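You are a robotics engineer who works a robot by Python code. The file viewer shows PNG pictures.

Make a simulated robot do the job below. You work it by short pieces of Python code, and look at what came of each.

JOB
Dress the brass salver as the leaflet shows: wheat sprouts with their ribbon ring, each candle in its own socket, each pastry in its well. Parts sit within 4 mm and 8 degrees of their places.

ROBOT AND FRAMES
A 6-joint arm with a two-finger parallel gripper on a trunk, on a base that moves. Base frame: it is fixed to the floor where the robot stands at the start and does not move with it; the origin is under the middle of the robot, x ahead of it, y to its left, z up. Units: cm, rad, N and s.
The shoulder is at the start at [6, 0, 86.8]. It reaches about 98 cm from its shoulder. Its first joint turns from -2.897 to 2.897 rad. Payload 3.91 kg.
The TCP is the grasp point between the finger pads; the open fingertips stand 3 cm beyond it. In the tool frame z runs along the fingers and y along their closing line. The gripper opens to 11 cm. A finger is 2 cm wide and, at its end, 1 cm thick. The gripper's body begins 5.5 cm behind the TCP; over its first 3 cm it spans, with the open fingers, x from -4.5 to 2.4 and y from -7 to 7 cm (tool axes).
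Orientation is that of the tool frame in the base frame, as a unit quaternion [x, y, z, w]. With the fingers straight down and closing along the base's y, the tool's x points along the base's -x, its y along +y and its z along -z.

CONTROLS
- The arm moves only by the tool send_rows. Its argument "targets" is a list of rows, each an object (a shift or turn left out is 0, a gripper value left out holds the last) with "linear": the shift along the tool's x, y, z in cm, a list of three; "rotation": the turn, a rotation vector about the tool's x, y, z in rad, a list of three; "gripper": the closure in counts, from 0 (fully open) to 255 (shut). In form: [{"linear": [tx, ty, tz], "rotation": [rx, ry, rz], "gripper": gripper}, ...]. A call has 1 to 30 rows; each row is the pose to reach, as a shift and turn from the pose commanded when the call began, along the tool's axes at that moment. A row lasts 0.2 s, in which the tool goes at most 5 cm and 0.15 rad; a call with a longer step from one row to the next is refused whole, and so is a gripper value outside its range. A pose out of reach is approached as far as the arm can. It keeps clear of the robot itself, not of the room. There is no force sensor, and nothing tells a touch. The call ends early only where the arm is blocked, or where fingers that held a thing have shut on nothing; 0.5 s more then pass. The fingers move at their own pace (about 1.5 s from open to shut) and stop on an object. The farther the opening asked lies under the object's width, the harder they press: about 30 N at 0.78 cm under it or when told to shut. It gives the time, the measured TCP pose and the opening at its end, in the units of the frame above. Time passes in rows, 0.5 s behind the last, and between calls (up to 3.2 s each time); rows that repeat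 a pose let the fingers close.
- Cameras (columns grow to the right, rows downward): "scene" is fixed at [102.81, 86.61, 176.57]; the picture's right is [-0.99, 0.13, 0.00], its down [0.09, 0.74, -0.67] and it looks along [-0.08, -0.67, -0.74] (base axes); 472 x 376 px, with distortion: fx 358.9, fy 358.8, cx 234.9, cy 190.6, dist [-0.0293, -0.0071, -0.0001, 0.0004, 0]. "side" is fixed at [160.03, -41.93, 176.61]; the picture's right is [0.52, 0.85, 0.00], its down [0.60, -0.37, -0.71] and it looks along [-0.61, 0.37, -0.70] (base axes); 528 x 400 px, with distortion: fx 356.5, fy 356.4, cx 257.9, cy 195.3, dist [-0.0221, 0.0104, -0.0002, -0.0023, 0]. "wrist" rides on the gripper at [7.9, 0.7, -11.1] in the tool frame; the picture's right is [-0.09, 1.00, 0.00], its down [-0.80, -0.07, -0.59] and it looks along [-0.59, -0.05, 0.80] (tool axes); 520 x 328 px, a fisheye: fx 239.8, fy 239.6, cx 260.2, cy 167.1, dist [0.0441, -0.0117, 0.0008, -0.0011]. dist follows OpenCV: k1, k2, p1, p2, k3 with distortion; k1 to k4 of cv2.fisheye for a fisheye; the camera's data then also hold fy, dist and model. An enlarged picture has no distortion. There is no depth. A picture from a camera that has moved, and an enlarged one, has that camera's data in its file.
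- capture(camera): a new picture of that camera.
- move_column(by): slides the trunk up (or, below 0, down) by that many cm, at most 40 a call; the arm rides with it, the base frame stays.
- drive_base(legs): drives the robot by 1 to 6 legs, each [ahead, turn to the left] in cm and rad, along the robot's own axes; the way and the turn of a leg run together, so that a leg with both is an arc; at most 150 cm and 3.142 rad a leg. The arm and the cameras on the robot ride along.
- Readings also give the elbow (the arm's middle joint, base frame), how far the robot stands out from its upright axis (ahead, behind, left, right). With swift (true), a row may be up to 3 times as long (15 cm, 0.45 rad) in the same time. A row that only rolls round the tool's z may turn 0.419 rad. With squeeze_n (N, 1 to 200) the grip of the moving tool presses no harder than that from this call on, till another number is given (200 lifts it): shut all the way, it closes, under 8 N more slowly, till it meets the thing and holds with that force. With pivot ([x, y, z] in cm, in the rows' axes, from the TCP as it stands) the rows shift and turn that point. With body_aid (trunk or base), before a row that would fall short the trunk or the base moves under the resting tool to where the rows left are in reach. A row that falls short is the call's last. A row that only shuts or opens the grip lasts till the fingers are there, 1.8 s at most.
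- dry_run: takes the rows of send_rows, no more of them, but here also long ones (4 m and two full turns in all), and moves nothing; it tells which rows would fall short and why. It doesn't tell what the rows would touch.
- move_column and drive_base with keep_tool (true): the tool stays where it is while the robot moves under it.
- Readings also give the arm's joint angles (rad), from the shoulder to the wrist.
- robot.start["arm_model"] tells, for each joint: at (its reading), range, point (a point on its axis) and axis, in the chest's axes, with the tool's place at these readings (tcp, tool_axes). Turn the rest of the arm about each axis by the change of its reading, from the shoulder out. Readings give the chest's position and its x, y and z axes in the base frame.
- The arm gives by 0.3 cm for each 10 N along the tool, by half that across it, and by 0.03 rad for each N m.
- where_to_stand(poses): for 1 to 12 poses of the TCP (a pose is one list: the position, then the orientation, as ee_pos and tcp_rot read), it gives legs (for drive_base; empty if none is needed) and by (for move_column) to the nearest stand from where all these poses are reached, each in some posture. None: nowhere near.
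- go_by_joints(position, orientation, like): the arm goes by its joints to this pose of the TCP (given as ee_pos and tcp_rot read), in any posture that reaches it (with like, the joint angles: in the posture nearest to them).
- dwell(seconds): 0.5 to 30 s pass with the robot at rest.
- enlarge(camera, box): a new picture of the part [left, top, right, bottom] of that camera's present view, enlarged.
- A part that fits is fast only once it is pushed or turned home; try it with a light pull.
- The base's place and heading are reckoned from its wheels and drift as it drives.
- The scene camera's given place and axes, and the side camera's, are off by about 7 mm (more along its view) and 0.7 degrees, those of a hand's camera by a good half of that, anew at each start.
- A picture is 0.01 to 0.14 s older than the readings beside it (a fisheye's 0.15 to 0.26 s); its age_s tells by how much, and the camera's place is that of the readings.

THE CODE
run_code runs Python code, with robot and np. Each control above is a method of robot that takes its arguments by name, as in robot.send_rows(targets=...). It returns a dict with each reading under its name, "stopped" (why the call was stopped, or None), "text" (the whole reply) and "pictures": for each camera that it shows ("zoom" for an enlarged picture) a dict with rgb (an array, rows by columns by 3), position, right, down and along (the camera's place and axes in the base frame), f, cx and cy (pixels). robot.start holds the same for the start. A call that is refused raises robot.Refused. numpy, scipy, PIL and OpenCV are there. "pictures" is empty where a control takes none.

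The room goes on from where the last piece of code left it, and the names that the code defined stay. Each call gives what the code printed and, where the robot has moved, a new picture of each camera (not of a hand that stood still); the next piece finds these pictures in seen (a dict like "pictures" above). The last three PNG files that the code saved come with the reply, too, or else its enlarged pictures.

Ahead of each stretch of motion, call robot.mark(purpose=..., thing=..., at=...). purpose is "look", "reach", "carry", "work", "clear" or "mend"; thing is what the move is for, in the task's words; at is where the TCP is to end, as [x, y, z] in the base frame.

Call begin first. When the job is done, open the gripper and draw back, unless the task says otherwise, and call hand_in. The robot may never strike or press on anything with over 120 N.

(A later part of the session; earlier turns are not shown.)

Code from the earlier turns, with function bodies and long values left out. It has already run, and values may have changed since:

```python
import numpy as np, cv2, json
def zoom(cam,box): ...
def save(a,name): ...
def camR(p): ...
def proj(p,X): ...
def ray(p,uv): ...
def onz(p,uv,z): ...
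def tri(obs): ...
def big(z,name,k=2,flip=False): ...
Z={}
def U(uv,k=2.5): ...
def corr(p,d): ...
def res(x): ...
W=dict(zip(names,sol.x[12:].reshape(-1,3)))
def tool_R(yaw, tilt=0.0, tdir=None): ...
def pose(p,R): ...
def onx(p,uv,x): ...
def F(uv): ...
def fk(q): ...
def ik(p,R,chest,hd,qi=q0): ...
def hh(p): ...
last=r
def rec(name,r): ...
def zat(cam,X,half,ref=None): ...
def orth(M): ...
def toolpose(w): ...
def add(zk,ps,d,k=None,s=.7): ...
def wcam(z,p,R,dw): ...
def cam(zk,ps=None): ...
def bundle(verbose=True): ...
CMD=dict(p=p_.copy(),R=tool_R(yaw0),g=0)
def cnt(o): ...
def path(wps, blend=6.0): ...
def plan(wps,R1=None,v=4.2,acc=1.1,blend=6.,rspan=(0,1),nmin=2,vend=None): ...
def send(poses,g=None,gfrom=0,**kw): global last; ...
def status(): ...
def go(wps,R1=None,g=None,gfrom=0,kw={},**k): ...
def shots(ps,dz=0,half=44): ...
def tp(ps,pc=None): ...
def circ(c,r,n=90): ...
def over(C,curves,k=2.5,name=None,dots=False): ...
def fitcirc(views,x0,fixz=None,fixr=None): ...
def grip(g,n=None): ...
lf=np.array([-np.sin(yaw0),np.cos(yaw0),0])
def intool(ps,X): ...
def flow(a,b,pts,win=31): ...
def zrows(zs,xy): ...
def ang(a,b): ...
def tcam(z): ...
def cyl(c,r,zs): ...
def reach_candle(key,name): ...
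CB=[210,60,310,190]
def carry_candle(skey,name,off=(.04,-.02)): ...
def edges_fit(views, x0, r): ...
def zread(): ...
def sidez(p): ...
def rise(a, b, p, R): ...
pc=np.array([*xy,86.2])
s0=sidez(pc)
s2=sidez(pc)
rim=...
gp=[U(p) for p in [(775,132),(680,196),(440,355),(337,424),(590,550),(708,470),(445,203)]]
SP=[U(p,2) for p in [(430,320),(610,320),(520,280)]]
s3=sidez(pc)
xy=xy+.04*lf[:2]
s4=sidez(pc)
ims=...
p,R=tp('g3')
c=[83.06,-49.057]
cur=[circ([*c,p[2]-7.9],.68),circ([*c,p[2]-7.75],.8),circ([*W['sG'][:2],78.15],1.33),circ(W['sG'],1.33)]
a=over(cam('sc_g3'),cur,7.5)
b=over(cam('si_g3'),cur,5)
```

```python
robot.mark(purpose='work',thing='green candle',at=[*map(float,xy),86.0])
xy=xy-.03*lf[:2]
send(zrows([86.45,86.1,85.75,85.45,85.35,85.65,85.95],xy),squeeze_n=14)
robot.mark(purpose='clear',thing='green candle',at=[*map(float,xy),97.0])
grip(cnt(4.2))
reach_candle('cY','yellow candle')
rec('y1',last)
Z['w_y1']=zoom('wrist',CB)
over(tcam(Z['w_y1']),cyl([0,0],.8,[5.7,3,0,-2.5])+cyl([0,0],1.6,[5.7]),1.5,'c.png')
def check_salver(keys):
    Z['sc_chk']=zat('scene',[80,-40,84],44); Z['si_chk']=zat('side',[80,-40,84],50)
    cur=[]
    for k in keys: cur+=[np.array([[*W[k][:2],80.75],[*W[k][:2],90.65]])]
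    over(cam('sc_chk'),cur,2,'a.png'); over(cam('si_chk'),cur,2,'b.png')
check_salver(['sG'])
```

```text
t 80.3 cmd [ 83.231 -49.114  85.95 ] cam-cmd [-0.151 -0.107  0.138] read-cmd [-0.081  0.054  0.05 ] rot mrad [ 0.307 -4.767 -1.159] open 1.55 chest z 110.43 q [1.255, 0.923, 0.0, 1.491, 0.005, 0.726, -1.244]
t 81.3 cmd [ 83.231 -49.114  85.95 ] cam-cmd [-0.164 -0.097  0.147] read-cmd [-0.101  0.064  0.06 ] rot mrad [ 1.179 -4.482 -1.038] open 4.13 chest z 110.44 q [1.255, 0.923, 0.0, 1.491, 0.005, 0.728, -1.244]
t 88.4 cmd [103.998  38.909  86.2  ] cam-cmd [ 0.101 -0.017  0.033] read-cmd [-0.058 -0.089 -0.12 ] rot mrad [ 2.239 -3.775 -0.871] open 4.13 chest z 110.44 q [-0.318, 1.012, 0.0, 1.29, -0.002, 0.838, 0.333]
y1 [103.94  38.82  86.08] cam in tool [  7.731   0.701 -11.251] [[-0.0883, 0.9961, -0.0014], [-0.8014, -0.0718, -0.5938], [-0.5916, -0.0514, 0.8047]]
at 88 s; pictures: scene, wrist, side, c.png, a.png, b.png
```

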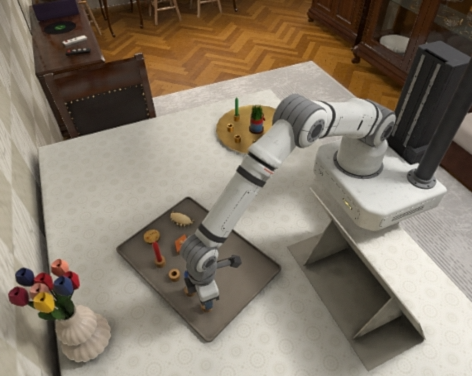

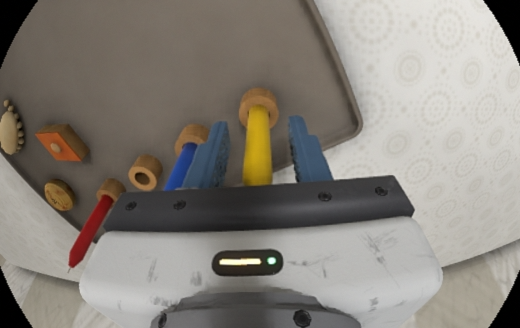

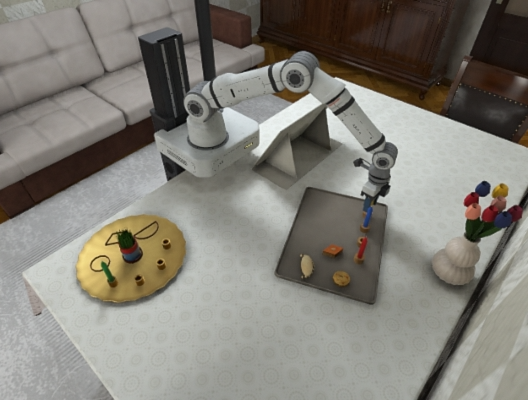

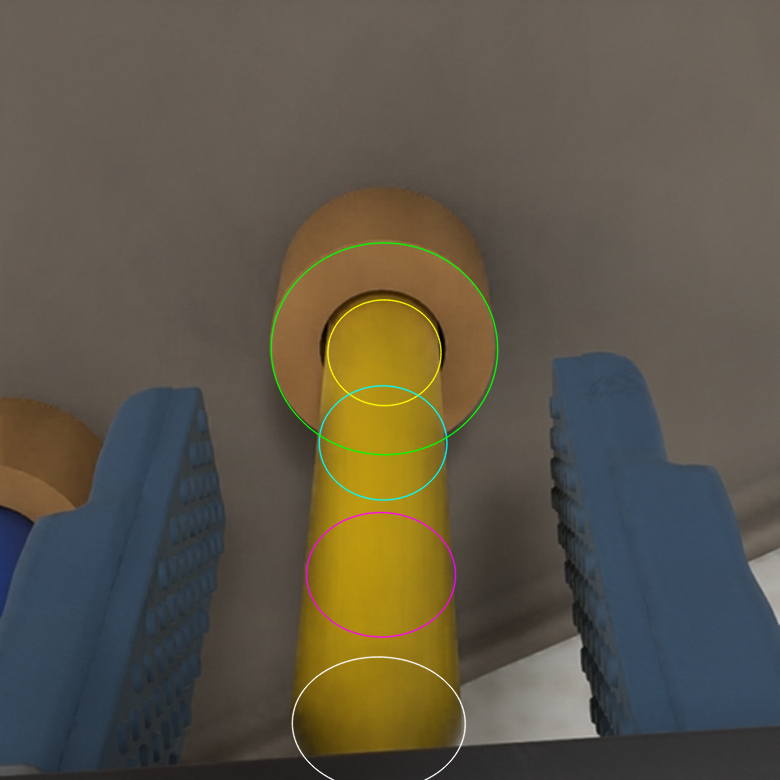

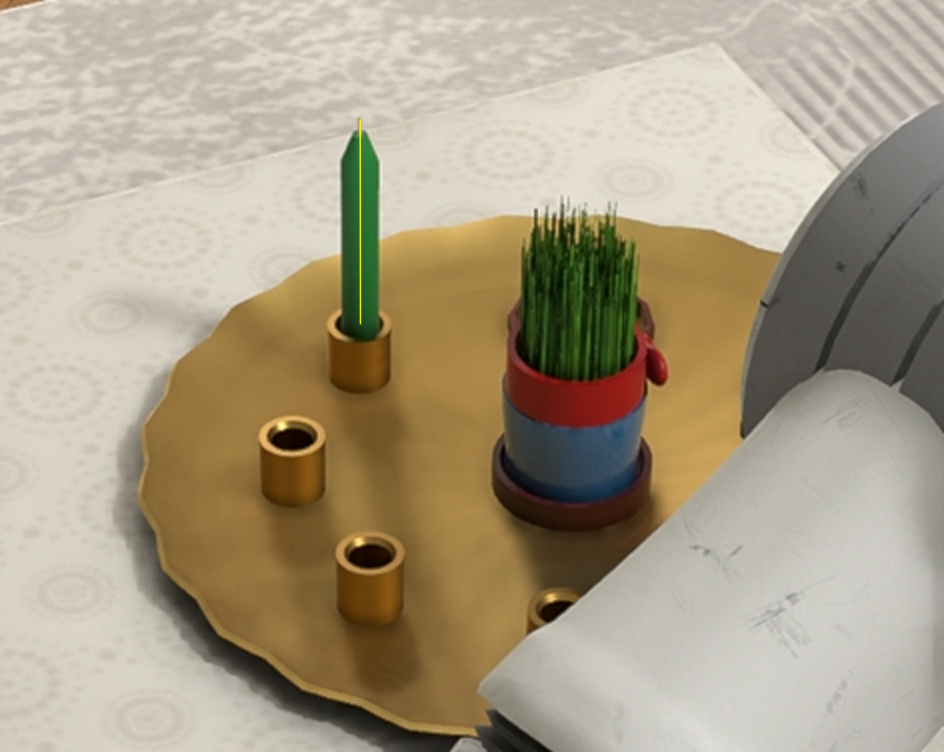

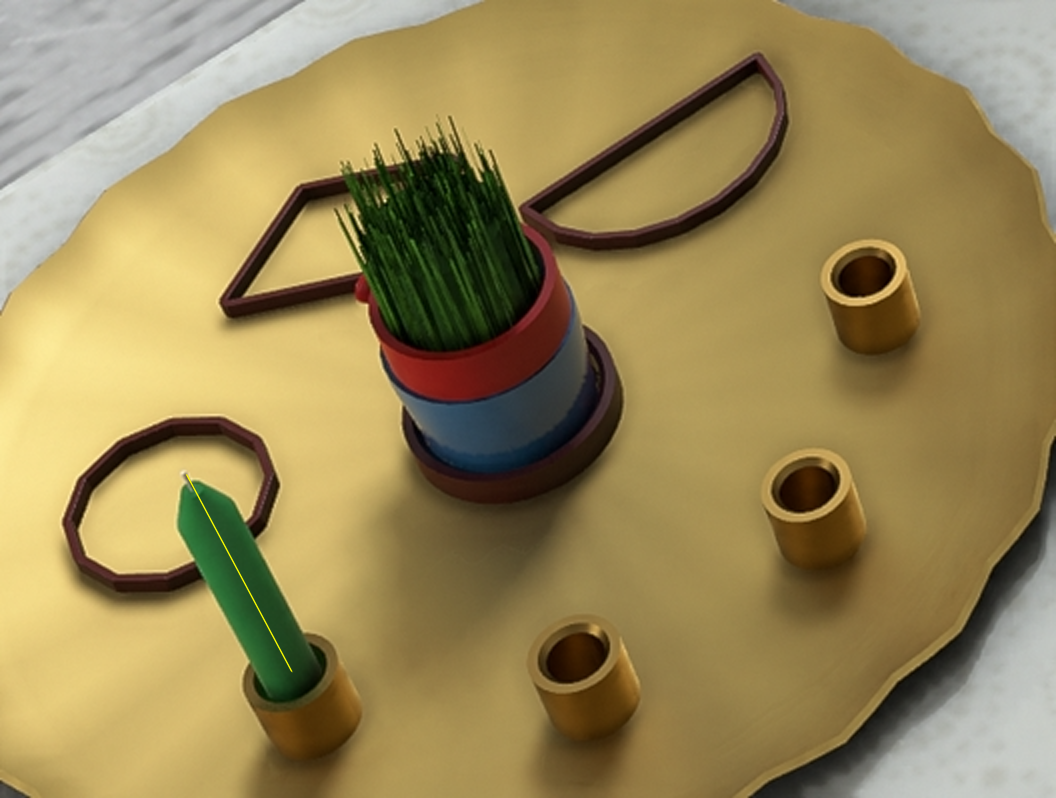

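```python
def hover_report(ps,skey):
    rec(ps,last); Z['w_'+ps]=zoom('wrist',CB); s=W[skey]
    Z['sc_'+ps]=zat('scene',s+[0,0,3],40); Z['si_'+ps]=zat('side',s+[0,0,3],44)
    print('socket shift in wrist vs green (px, ~42 per cm)',flow(Z['w_g3'],Z['w_'+ps],[U(p,2) for p in [(440,225),(590,225),(514,190),(514,280)]],41).T)
    cur=[circ(s,1.33),circ([s[0],s[1],81.75],.8),circ([s[0],s[1],85],.8)]; out=[]
    for c,k in (('sc_',7.5),('si_',5)):
        im=over(cam(c+ps),cur,k); u,v=((proj(cam(c+ps),s+[0,0,1.5])[0]+.5)*k).astype(int); out.append(im[v-390:v+390,u-250:u+250])
    out.append(over(tcam(Z['w_'+ps]),cyl([0,0],.8,[7.75])+cyl([0,0],1.33,[8.85]),1.5)[:,140:640])
    save(np.hstack(out),'a.png')
grip(cnt(.85),7)
if 1.45<last['opening']<1.75:
    carry_candle('sY','yellow candle',(.06,-.02)); hover_report('y3','sY')
```

```text
t 90.5 cmd [103.998  38.909  86.2  ] cam-cmd [0.073 0.055 0.036] read-cmd [-0.028 -0.039 -0.07 ] rot mrad [ 0.706 -3.237  0.237] open 1.57 chest z 110.44 q [-0.318, 1.014, 0.0, 1.285, -0.002, 0.843, 0.333]
t 96.6 cmd [ 87.015 -41.809  89.5  ] cam-cmd [-0.077  0.081  0.033] read-cmd [-0.035 -0.071 -0.05 ] rot mrad [ 0.956 -2.766 -0.346] open 1.57 chest z 110.44 q [1.129, 0.798, 0.0, 1.639, 0.002, 0.703, -1.117]
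y3 [ 86.98 -41.88  89.45] cam in tool [  7.914   0.839 -11.176] [[-0.0877, 0.9962, -0.0002], [-0.8011, -0.0706, -0.5944], [-0.5922, -0.052, 0.8042]]
socket shift in wrist vs green (px, ~42 per cm) [[-1.616 -1.136  4.316 -0.037]
 [-0.586 -0.029 -1.301  1.1  ]]
at 97 s; pictures: scene, wrist, side, a.png
```

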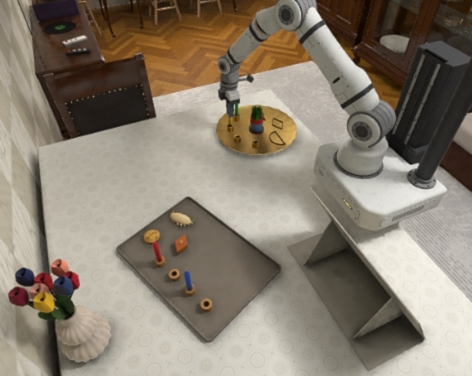

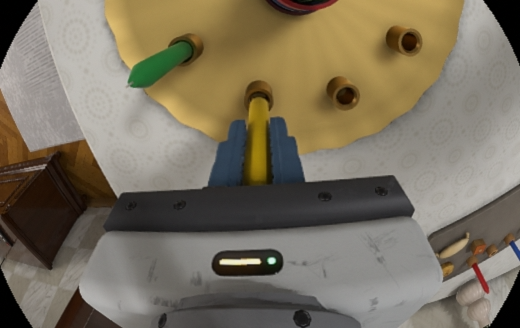

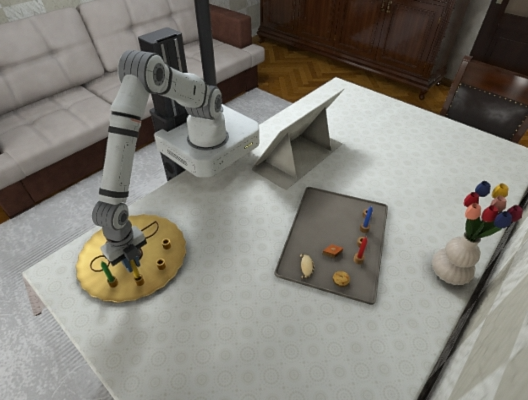

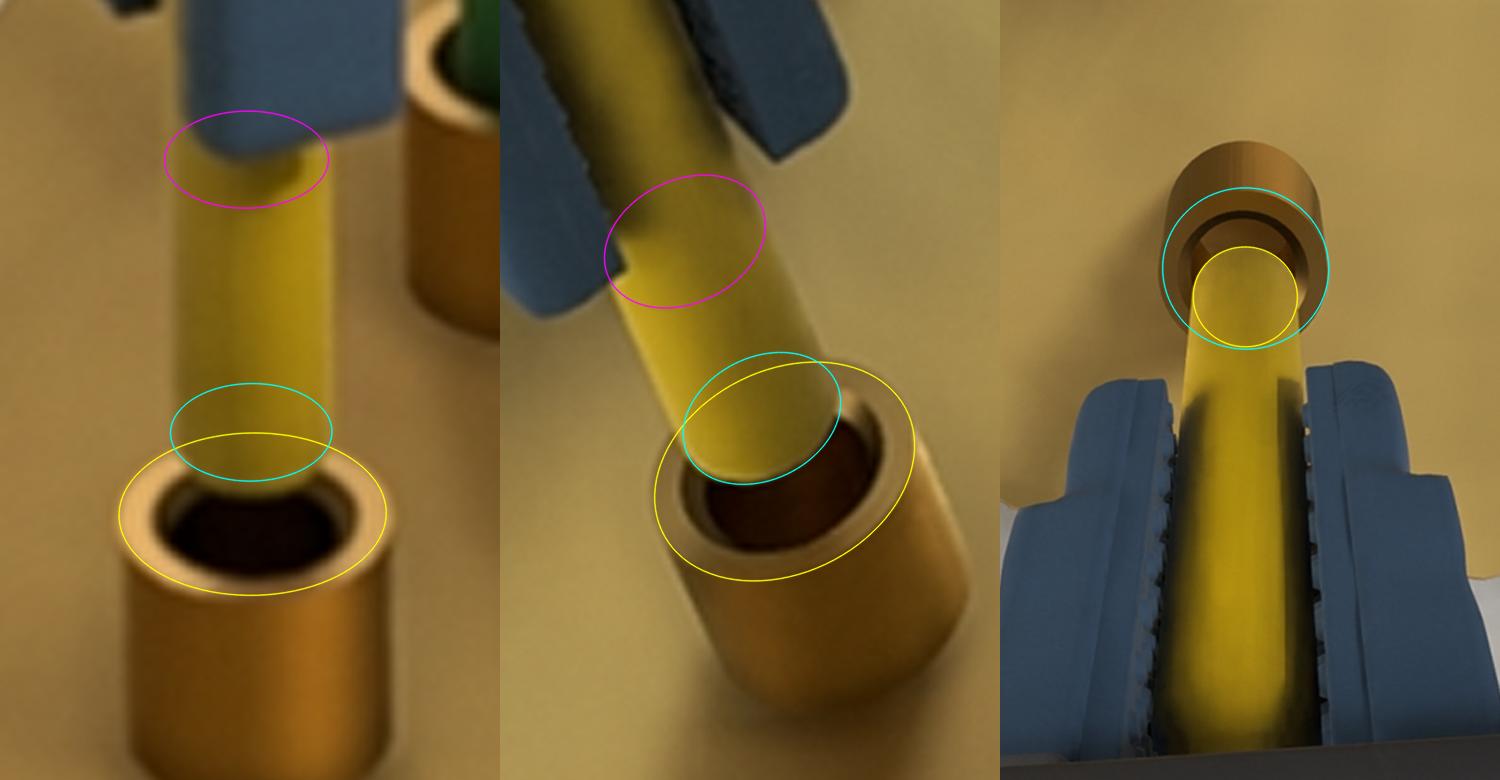

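```python
def insert(name,d=(0,0)):
    xy=CMD['p'][:2]+d
    robot.mark(purpose='work',thing=name,at=[*map(float,xy),86.0])
    send(zrows([89.3,88.85,88.3,87.7,87.1,86.55,86.1,85.75,85.45,85.35],xy),squeeze_n=14)
    z=zread(); print('stop at',z)
    if last['stopped'] or not 85.8<z<86.25: return False
    robot.mark(purpose='clear',thing=name,at=[*map(float,xy),97.0])
    send(zrows([85.7,86.0,86.0],xy),cnt(4.2),2)
    return last['opening']>3.5
def at_candle(ps,keys):
    rec(ps,last); Z['w_'+ps]=zoom('wrist',CB)
    over(tcam(Z['w_'+ps]),cyl([0,0],.8,[5.7,3,0,-2.5])+cyl([0,0],1.6,[5.7]),1.5,'c.png'); check_salver(keys)
if insert('yellow candle',(0,-.02)):
    reach_candle('cR','red candle'); at_candle('re1',['sG','sY'])
```

```text
t 98.8 cmd [ 87.015 -41.829  85.35 ] cam-cmd [-0.192 -0.117  0.685] read-cmd [-0.075  0.119  0.8  ] rot mrad [ 4.258 -4.962 -0.868] open 1.59 chest z 110.48 q [1.131, 0.866, 0.0, 1.627, 0.007, 0.651, -1.124]
stop at 86.09236527508267
t 99.9 cmd [ 87.015 -41.829  86.   ] cam-cmd [-0.137 -0.154 -0.047] read-cmd [-0.165 -0.101 -0.01 ] rot mrad [ 3.759 -3.618 -1.142] open 4.15 chest z 110.44 q [1.133, 0.862, 0.0, 1.63, 0.009, 0.651, -1.126]
t 105.7 cmd [117.153  22.619  86.2  ] cam-cmd [-0.104  0.003 -0.174] read-cmd [ 0.067 -0.049 -0.13 ] rot mrad [ 0.053 -2.009 -0.35 ] open 4.15 chest z 110.44 q [-0.021, 1.143, 0.0, 1.004, -0.002, 0.993, 0.035]
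re1 [117.22  22.57  86.07] cam in tool [  8.056   0.761 -11.056] [[-0.0877, 0.9962, -0.0014], [-0.8015, -0.0714, -0.5937], [-0.5916, -0.051, 0.8046]]
at 106 s; pictures: scene, wrist, side, c.png, a.png, b.png
```

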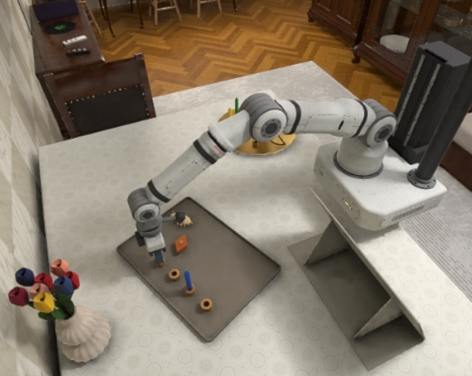

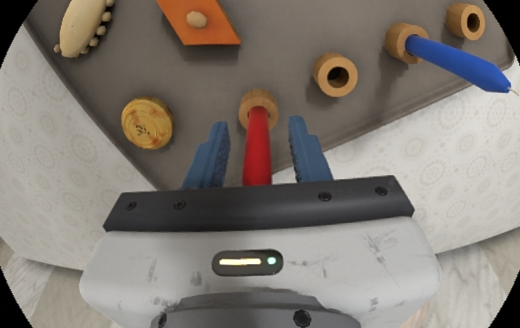

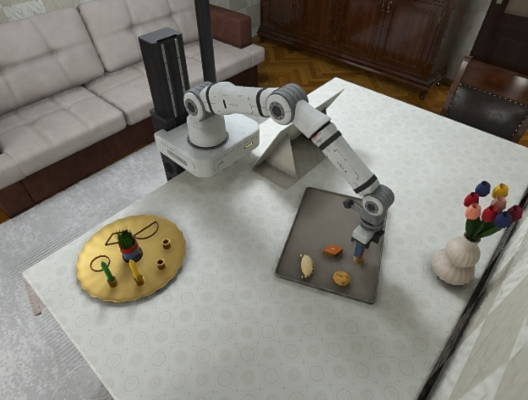

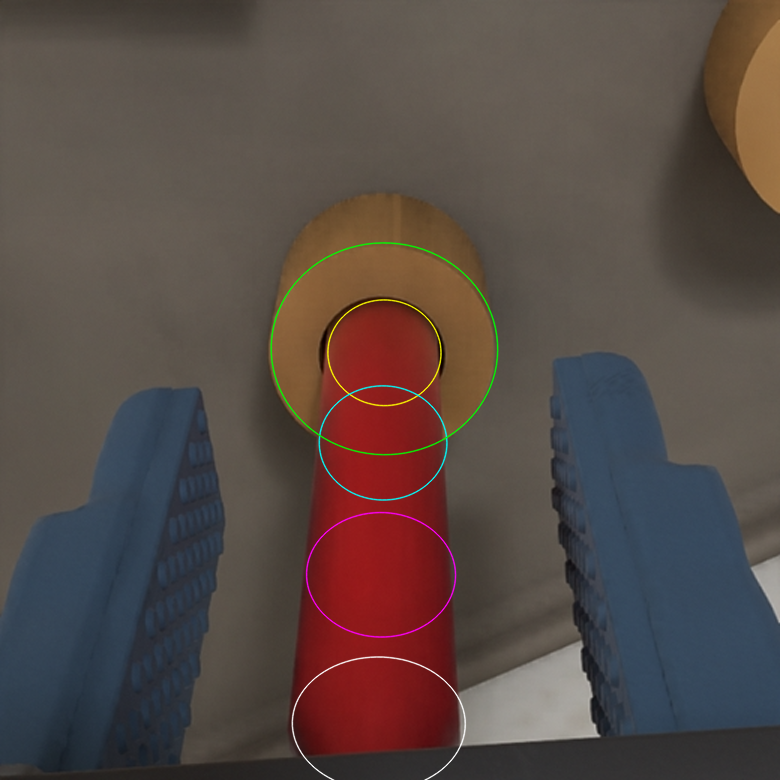

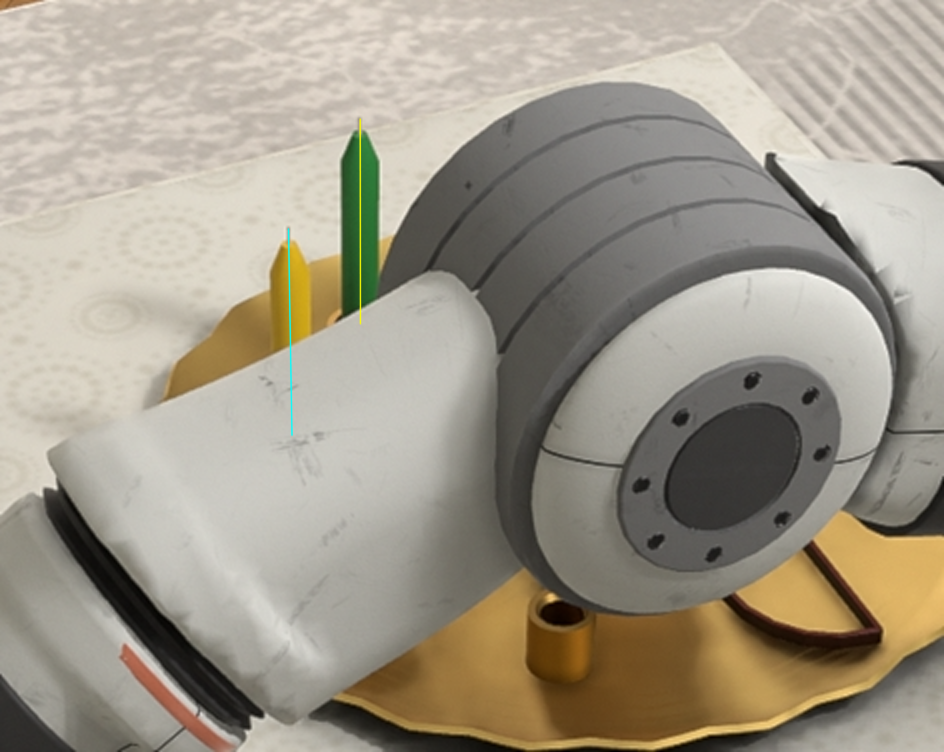

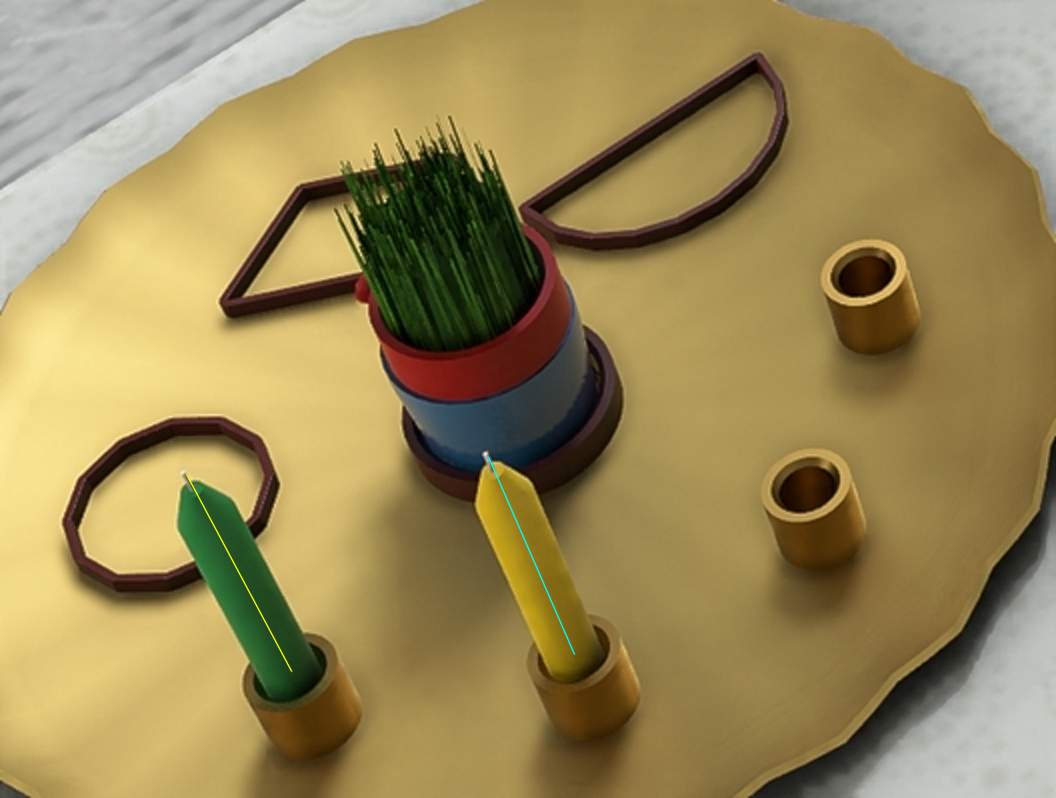

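```python
Z['w_re1_r']=zoom('wrist',[115,90,182,156])
grip(cnt(.85),7)
if 1.45<last['opening']<1.75:
    carry_candle('sR','red candle',(.05,-.02)); hover_report('re3','sR')
```

```text
t 108.1 cmd [117.153  22.619  86.2  ] cam-cmd [-0.065  0.06   0.001] read-cmd [ 0.097 -0.009 -0.11 ] rot mrad [-2.736 -1.891 -0.558] open 1.56 chest z 110.44 q [-0.021, 1.147, 0.0, 0.997, -0.002, 0.998, 0.037]
t 113.4 cmd [ 84.919 -33.856  89.5  ] cam-cmd [-0.221  0.026  0.055] read-cmd [-0.139 -0.064 -0.04 ] rot mrad [-0.67  -2.058  0.362] open 1.56 chest z 110.44 q [1.059, 0.675, 0.0, 1.908, 0.0, 0.557, -1.045]
re3 [ 84.78 -33.92  89.46] cam in tool [  7.959   0.776 -11.196] [[-0.087, 0.9961, -0.0007], [-0.8016, -0.0704, -0.5937], [-0.5915, -0.0511, 0.8046]]
socket shift in wrist vs green (px, ~42 per cm) [[ 0.622  2.166 -4.853 -0.4  ]
 [ 3.233  6.337  4.531  4.706]]
at 113 s; pictures: scene, wrist, side, a.png
```

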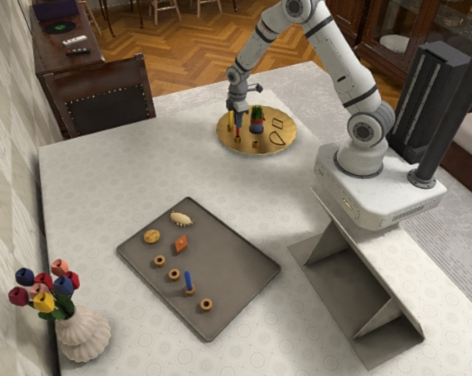

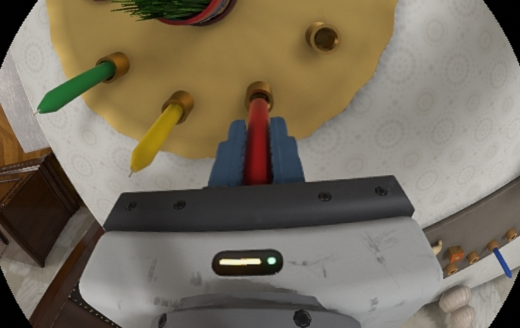

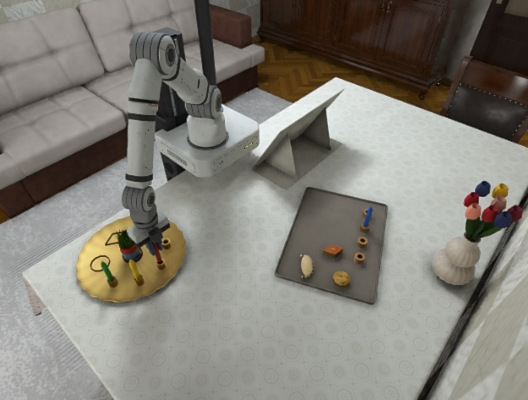

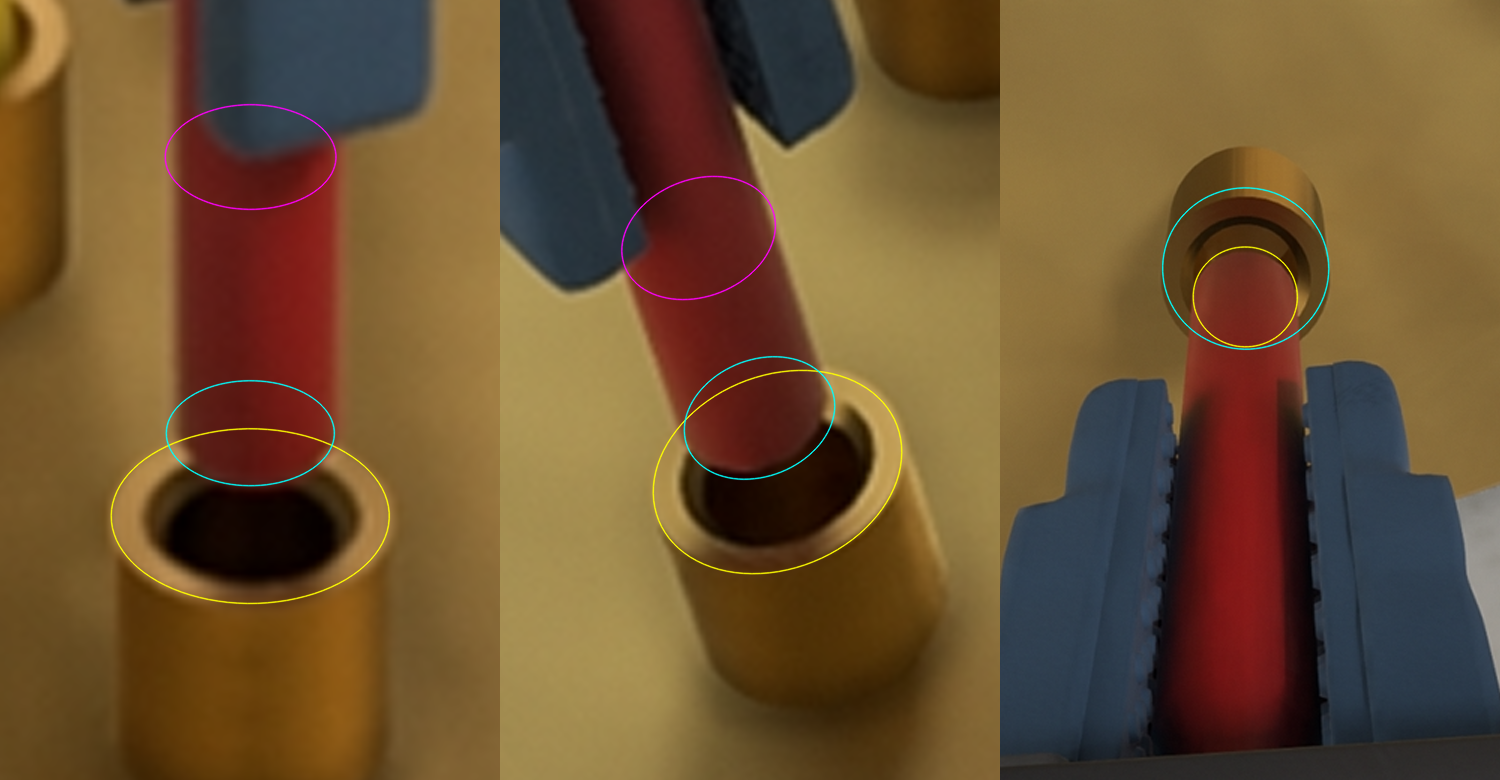

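```python
if insert('red candle',(.08,.03)):
    reach_candle('cB','blue candle'); at_candle('b1',['sG','sY','sR'])
```

```text
t 115.6 cmd [ 84.999 -33.826  85.35 ] cam-cmd [0.053 0.009 0.676] read-cmd [-0.059 -0.094  0.61 ] rot mrad [-0.292 -3.322  0.297] open 1.57 chest z 110.55 q [1.056, 0.752, 0.0, 1.894, 0.002, 0.496, -1.045]
stop at 85.99281532681098
t 117.1 cmd [ 84.999 -33.826  86.   ] cam-cmd [0.074 0.013 0.035] read-cmd [-0.049 -0.094 -0.04 ] rot mrad [-1.279 -3.347 -0.419] open 4.13 chest z 110.6 q [1.056, 0.749, 0.0, 1.899, 0.002, 0.494, -1.045]
t 123.0 cmd [108.367  33.484  86.2  ] cam-cmd [0.095 0.057 0.068] read-cmd [ 0.113 -0.014 -0.03 ] rot mrad [ 0.211 -2.259 -0.745] open 4.13 chest z 110.6 q [-0.215, 1.037, 0.0, 1.232, -0.002, 0.873, 0.229]
b1 [108.48  33.47  86.17] cam in tool [  7.904   0.748 -11.196] [[-0.0861, 0.9962, 0.0005], [-0.8016, -0.069, -0.5939], [-0.5917, -0.0515, 0.8045]]
at 123 s; pictures: scene, wrist, side, c.png, a.png, b.png
```

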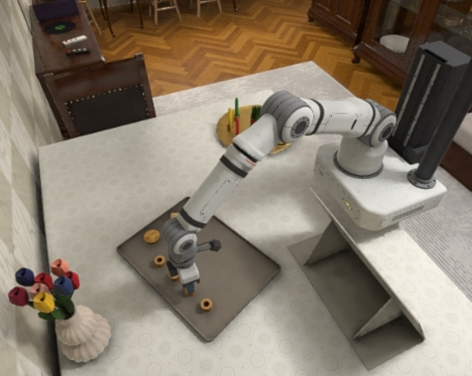

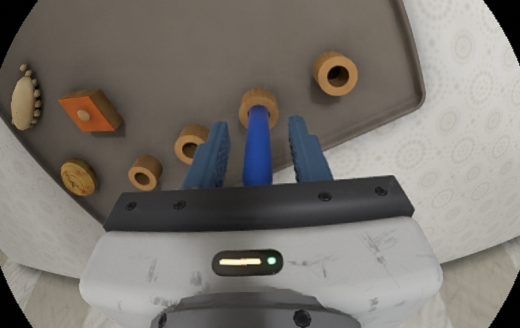

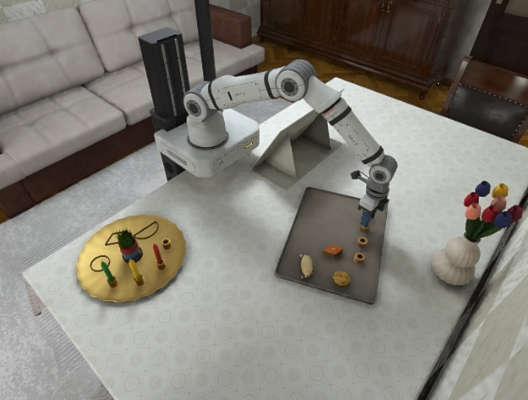

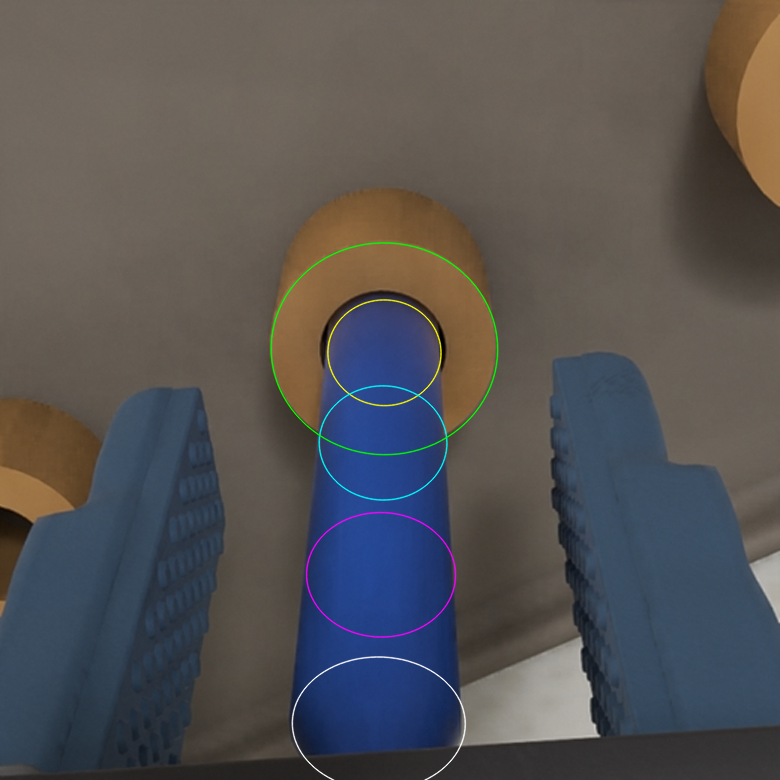

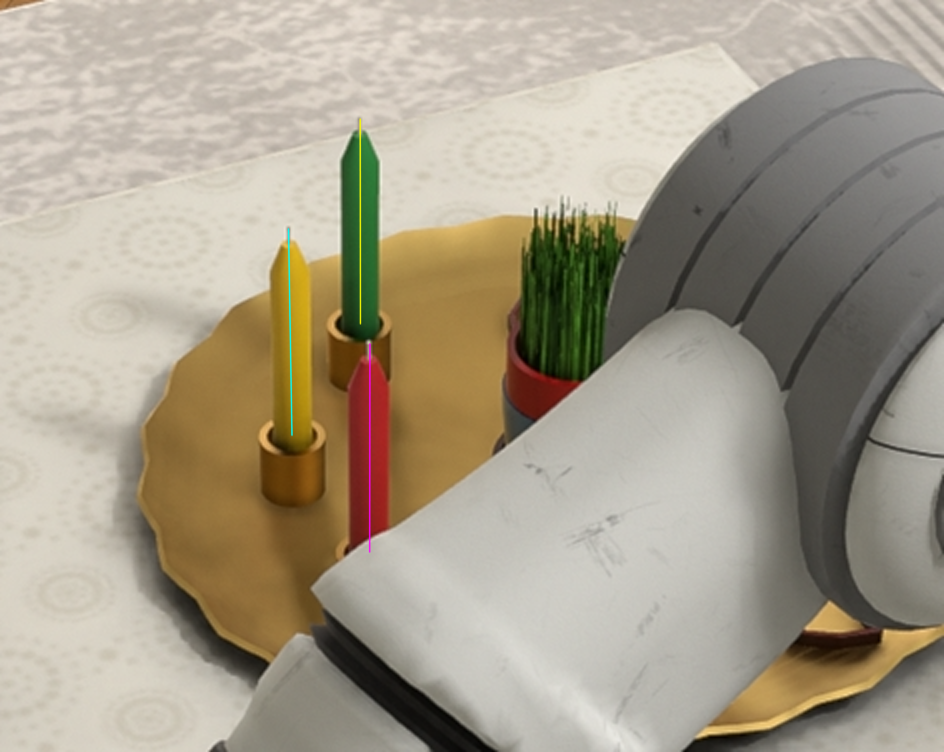

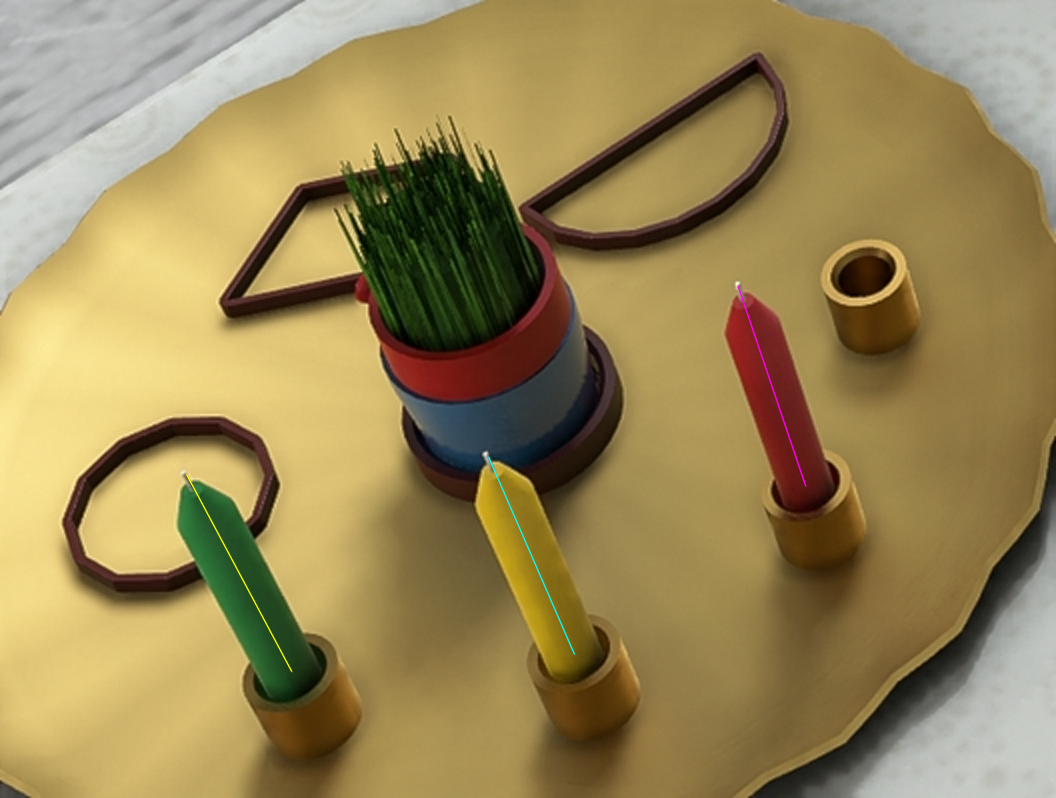

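```python
grip(cnt(.85),7)
if 1.45<last['opening']<1.75:
    carry_candle('sB','blue candle',(.1,.0)); hover_report('b3','sB')
big(Z['w_g1_s'],'b.png',2); big(np.hstack([Z['w_g1_d']['rgb'],Z['w_re1_r']['rgb']]),'c.png',1.5)
```

```text
t 125.3 cmd [108.367  33.484  86.2  ] cam-cmd [0.053 0.034 0.028] read-cmd [ 0.063 -0.044 -0.06 ] rot mrad [-0.802 -1.155 -0.913] open 1.57 chest z 110.6 q [-0.215, 1.037, 0.0, 1.232, -0.002, 0.873, 0.229]
t 130.7 cmd [ 78.037 -29.343  89.5  ] cam-cmd [-0.104 -0.019  0.009] read-cmd [-0.037  0.033  0.03 ] rot mrad [ 0.118 -2.425  0.406] open 1.57 chest z 110.6 q [1.098, 0.56, 0.0, 2.168, -0.002, 0.414, -1.082]
b3 [ 78.   -29.31  89.53] cam in tool [  8.008   0.638 -11.06 ] [[-0.085, 0.9963, 0.0007], [-0.8004, -0.0678, -0.5956], [-0.5935, -0.0512, 0.8032]]
socket shift in wrist vs green (px, ~42 per cm) [[  2.736  13.814 -12.809   0.276]
 [ -0.928   9.906   3.032   0.071]]
at 131 s; pictures: scene, wrist, side, a.png, b.png, c.png
```

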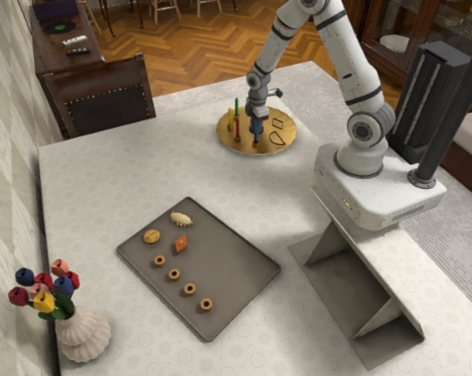

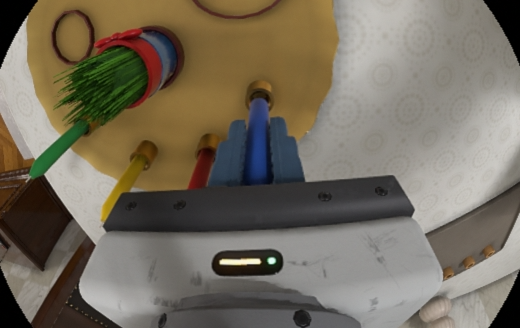

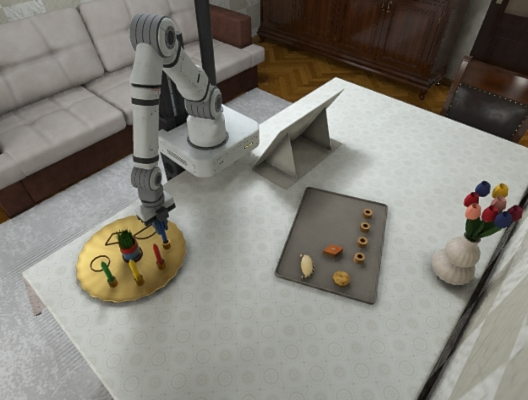

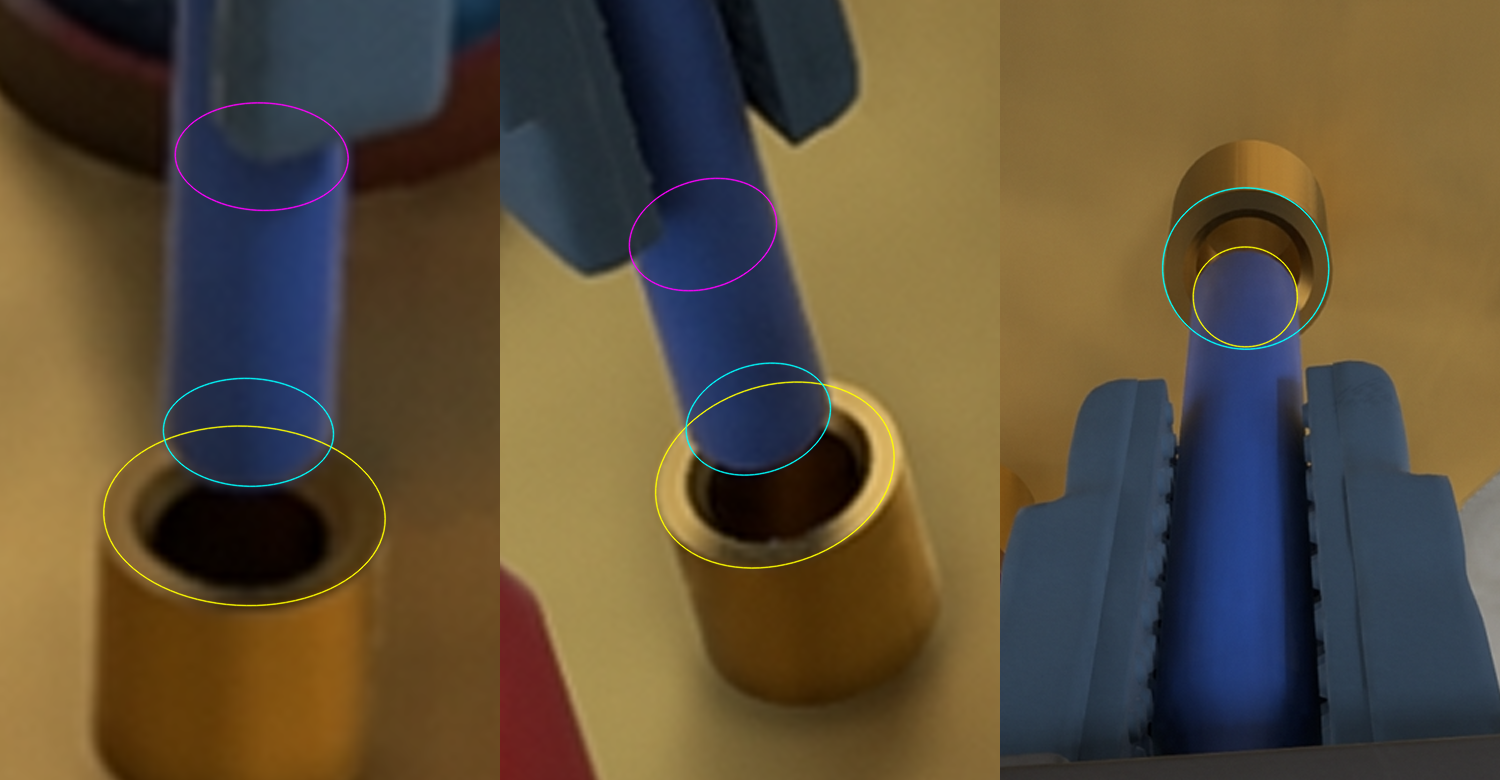

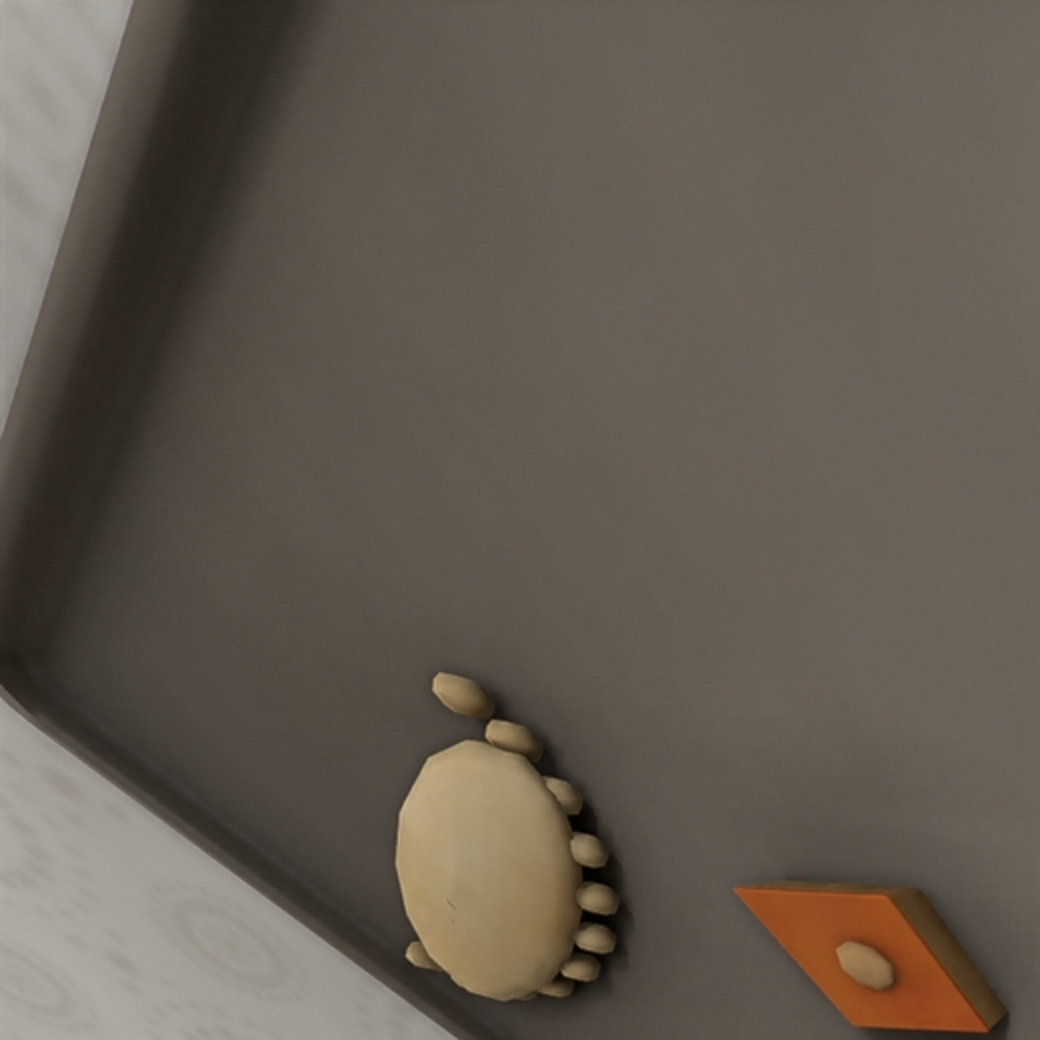

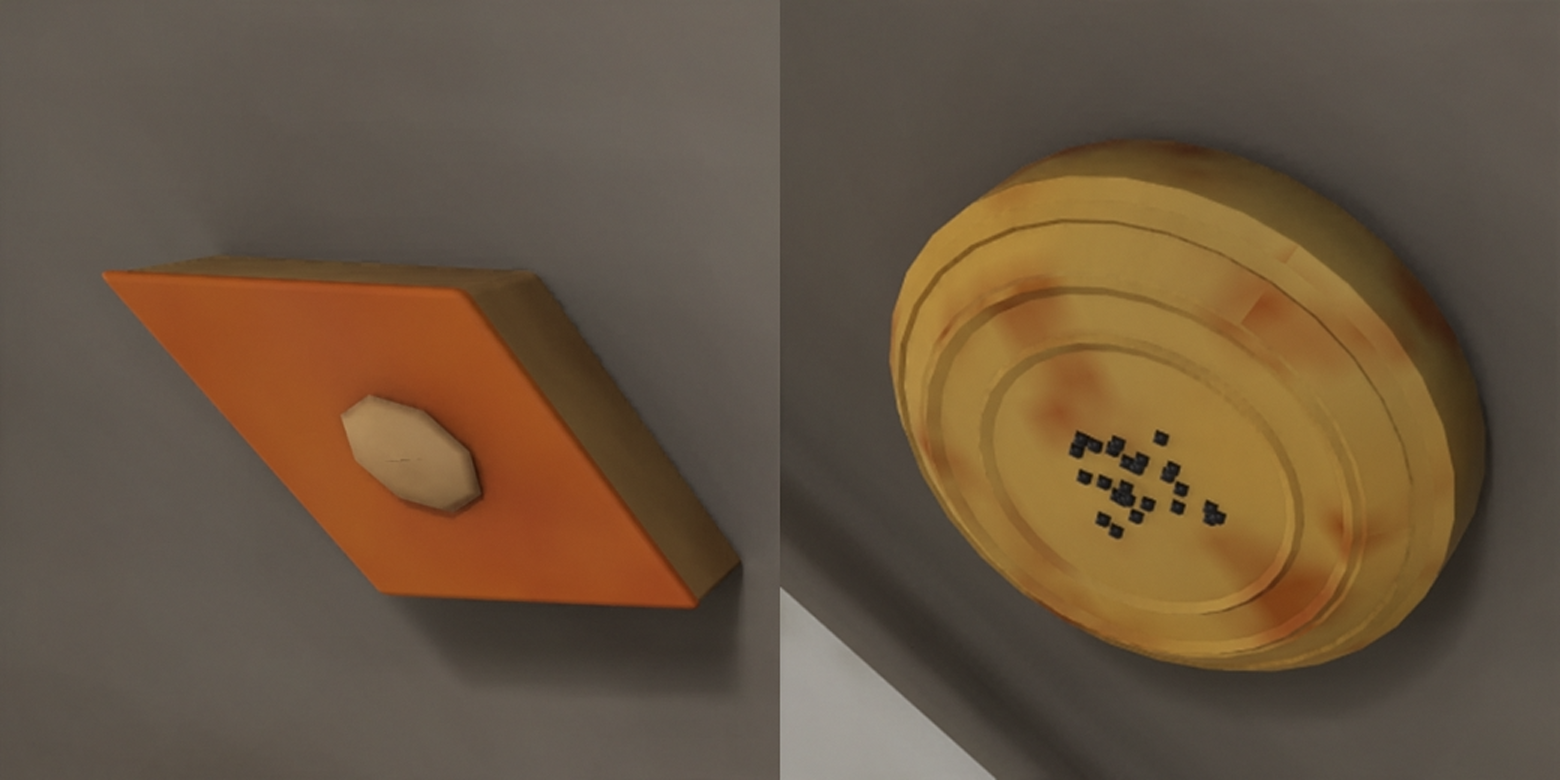

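```python
add('w_g1_d','g1',{'d1':(103,273),'d4':(467,290),'d3':(697,606),'d2':(382,592)},k=1.5,s=2)
add('w_g1_s','g1',{'sh2':(463,695)},s=1.5)
bundle(False)
rw=onz(cam('w_p7_L','p7'),U([(447,142),(563,165),(660,245),(712,352),(713,452),(670,524),(595,552),(502,535),(413,472),(347,380),(326,273),(360,183)],2),W['wR'][2])
WR=rw.mean(0); print('round well',WR,W['wR'],np.linalg.norm(rw-WR,axis=1))
Dw=onz(cam('w_p7_R','p7'),U([(188,247),(196,357),(229,432),(286,485),(357,516),(437,521),(523,504),(610,461),(692,396),(760,307),(806,193)],2),W['wR'][2]); print('D inner',Dw[[0,5,10]])
src=np.array([(75,484),(185,288),(452,226),(724,327),(833,588),(633,800),(483,538)],float)
WDc=(W['wd1']+W['wd2']+W['wd3']+W['wd4'])/4
dst=np.array([W['sB'][:2],W['sR'][:2],W['sY'][:2],W['sG'][:2],WR[:2],WDc[:2],W['cen'][:2]])
H,_=cv2.findHomography(src,dst); print(np.abs(hh(src)-dst).max(), hh([(146,826),(442,749)]),W['wD2'],W['wD1'])
BT=hh([(158,810),(418,743)]); print('bead targets',BT,np.linalg.norm(BT[0]-BT[1]),'body',hh([(265,738)]),hh([(138,768),(392,708),(250,686),(282,790)]))
print('beads',W['sh1'],W['sh2'],np.linalg.norm(W['sh1']-W['sh2']),ang(W['sh1'],W['sh2']))
DC_=(W['d1']+W['d2']+W['d3']+W['d4'])/4; print('diamond',DC_,ang(W['d1'],W['d3']),ang(W['d1'],W['d2']),ang(W['d4'],W['d3']),ang(W['d1'],W['d4']),ang(W['d2'],W['d3']),'well',WDc,ang(W['wd1'],W['wd3']))
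C=cam('w_re1_r','re1'); sh=U(np.array([(905,275),(960,212),(1065,177),(1180,186),(1300,245),(1400,345),(1452,480),(1440,590),(1340,668),(1240,671)])-[780,0],1.5)
v=[(C,sh),(cam('si_t1'),U([(660,728),(905,745),(790,837),(720,818),(860,820)])),(cam('sc_t1'),U([(184,505),(425,480),(300,591)])),(cam('w_p1_t1','p1'),U([(465,739),(354,822),(576,822),(465,913)],2))]
x,e=fitcirc(v,[119.9,12.6,79.5,2.5]); print('round shoulder',x,e,W['rnd']); RND=x.copy()
def ortho(C,c,z,half=6,res=60):
    g=np.arange(-half,half,1/res); X,Y=np.meshgrid(g,-g); uv=proj(C,np.c_[X.ravel()+c[0],Y.ravel()+c[1],np.full(X.size,z)]).astype(np.float32).reshape(*X.shape,2)
    return cv2.remap(np.ascontiguousarray(C['rgb']),uv[...,0],uv[...,1],cv2.INTER_CUBIC)
m=(W['sh1']+W['sh2'])/2; a=np.radians(ang(W['sh1'],W['sh2'])-90); un=np.array([np.cos(a),np.sin(a),0]); vn=np.array([-un[1],un[0],0])
t=np.linspace(0,2*np.pi,80); bc=m+1.45*un; bc[2]=79.35
cur=[bc+np.outer(np.cos(t),3.75*vn)+np.outer(np.sin(t),1.72*un),bc+np.outer(np.cos(t),[0,0,1.1])+np.outer(np.sin(t),1.72*un),bc+np.outer(np.cos(t),[0,0,1.1])+np.outer(np.sin(t),3.75*vn)]
save(np.hstack([over(cam('sc_t1'),cur)[0:450,540:990],over(cam('si_t1'),cur)[330:780,120:450],over(cam('w_p1_t1','p1'),cur,2)[180:630,30:450],over(cam('w_g1_s','g1'),cur,2)[590:1040,350:680]]),'a.png')
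```

```text
cost 78.10173049994644 340
round well [ 73.262 -50.722  78.736] [ 73.256 -50.782  78.736] [3.003 3.029 3.049 3.019 3.002 3.026 3.009 3.001 2.971 3.027 3.032 3.035]
D inner [[ 67.766 -37.542  78.736]
 [ 70.682 -32.154  78.736]
 [ 65.48  -28.85   78.736]]
0.04856999779158855 [[ 65.17  -28.685]
 [ 67.605 -37.833]] [ 65.327 -28.731  78.733] [ 67.67  -37.718  78.731]
bead targets [[ 65.757 -29.152]
 [ 67.874 -37.172]] 8.294589280682212 body [[ 68.309 -32.766]] [[ 67.379 -28.912]
 [ 69.25  -36.668]
 [ 70.291 -32.729]
 [ 66.305 -32.862]]
beads [112.835   2.611  78.912] [105.884   7.395  78.851] 8.43783667021075 145.46276869981213
diamond [110.301  17.123  80.327] 66.93639795008156 36.56095138271804 36.329071504537914 97.2210635972555 96.99444030736319 well [ 65.297 -43.154  78.737] 104.46832611566286
round shoulder [119.958  12.525  79.61    2.615] 0.11349091343618056 [119.982  12.542  80.466]
at 131 s; pictures: a.png
```

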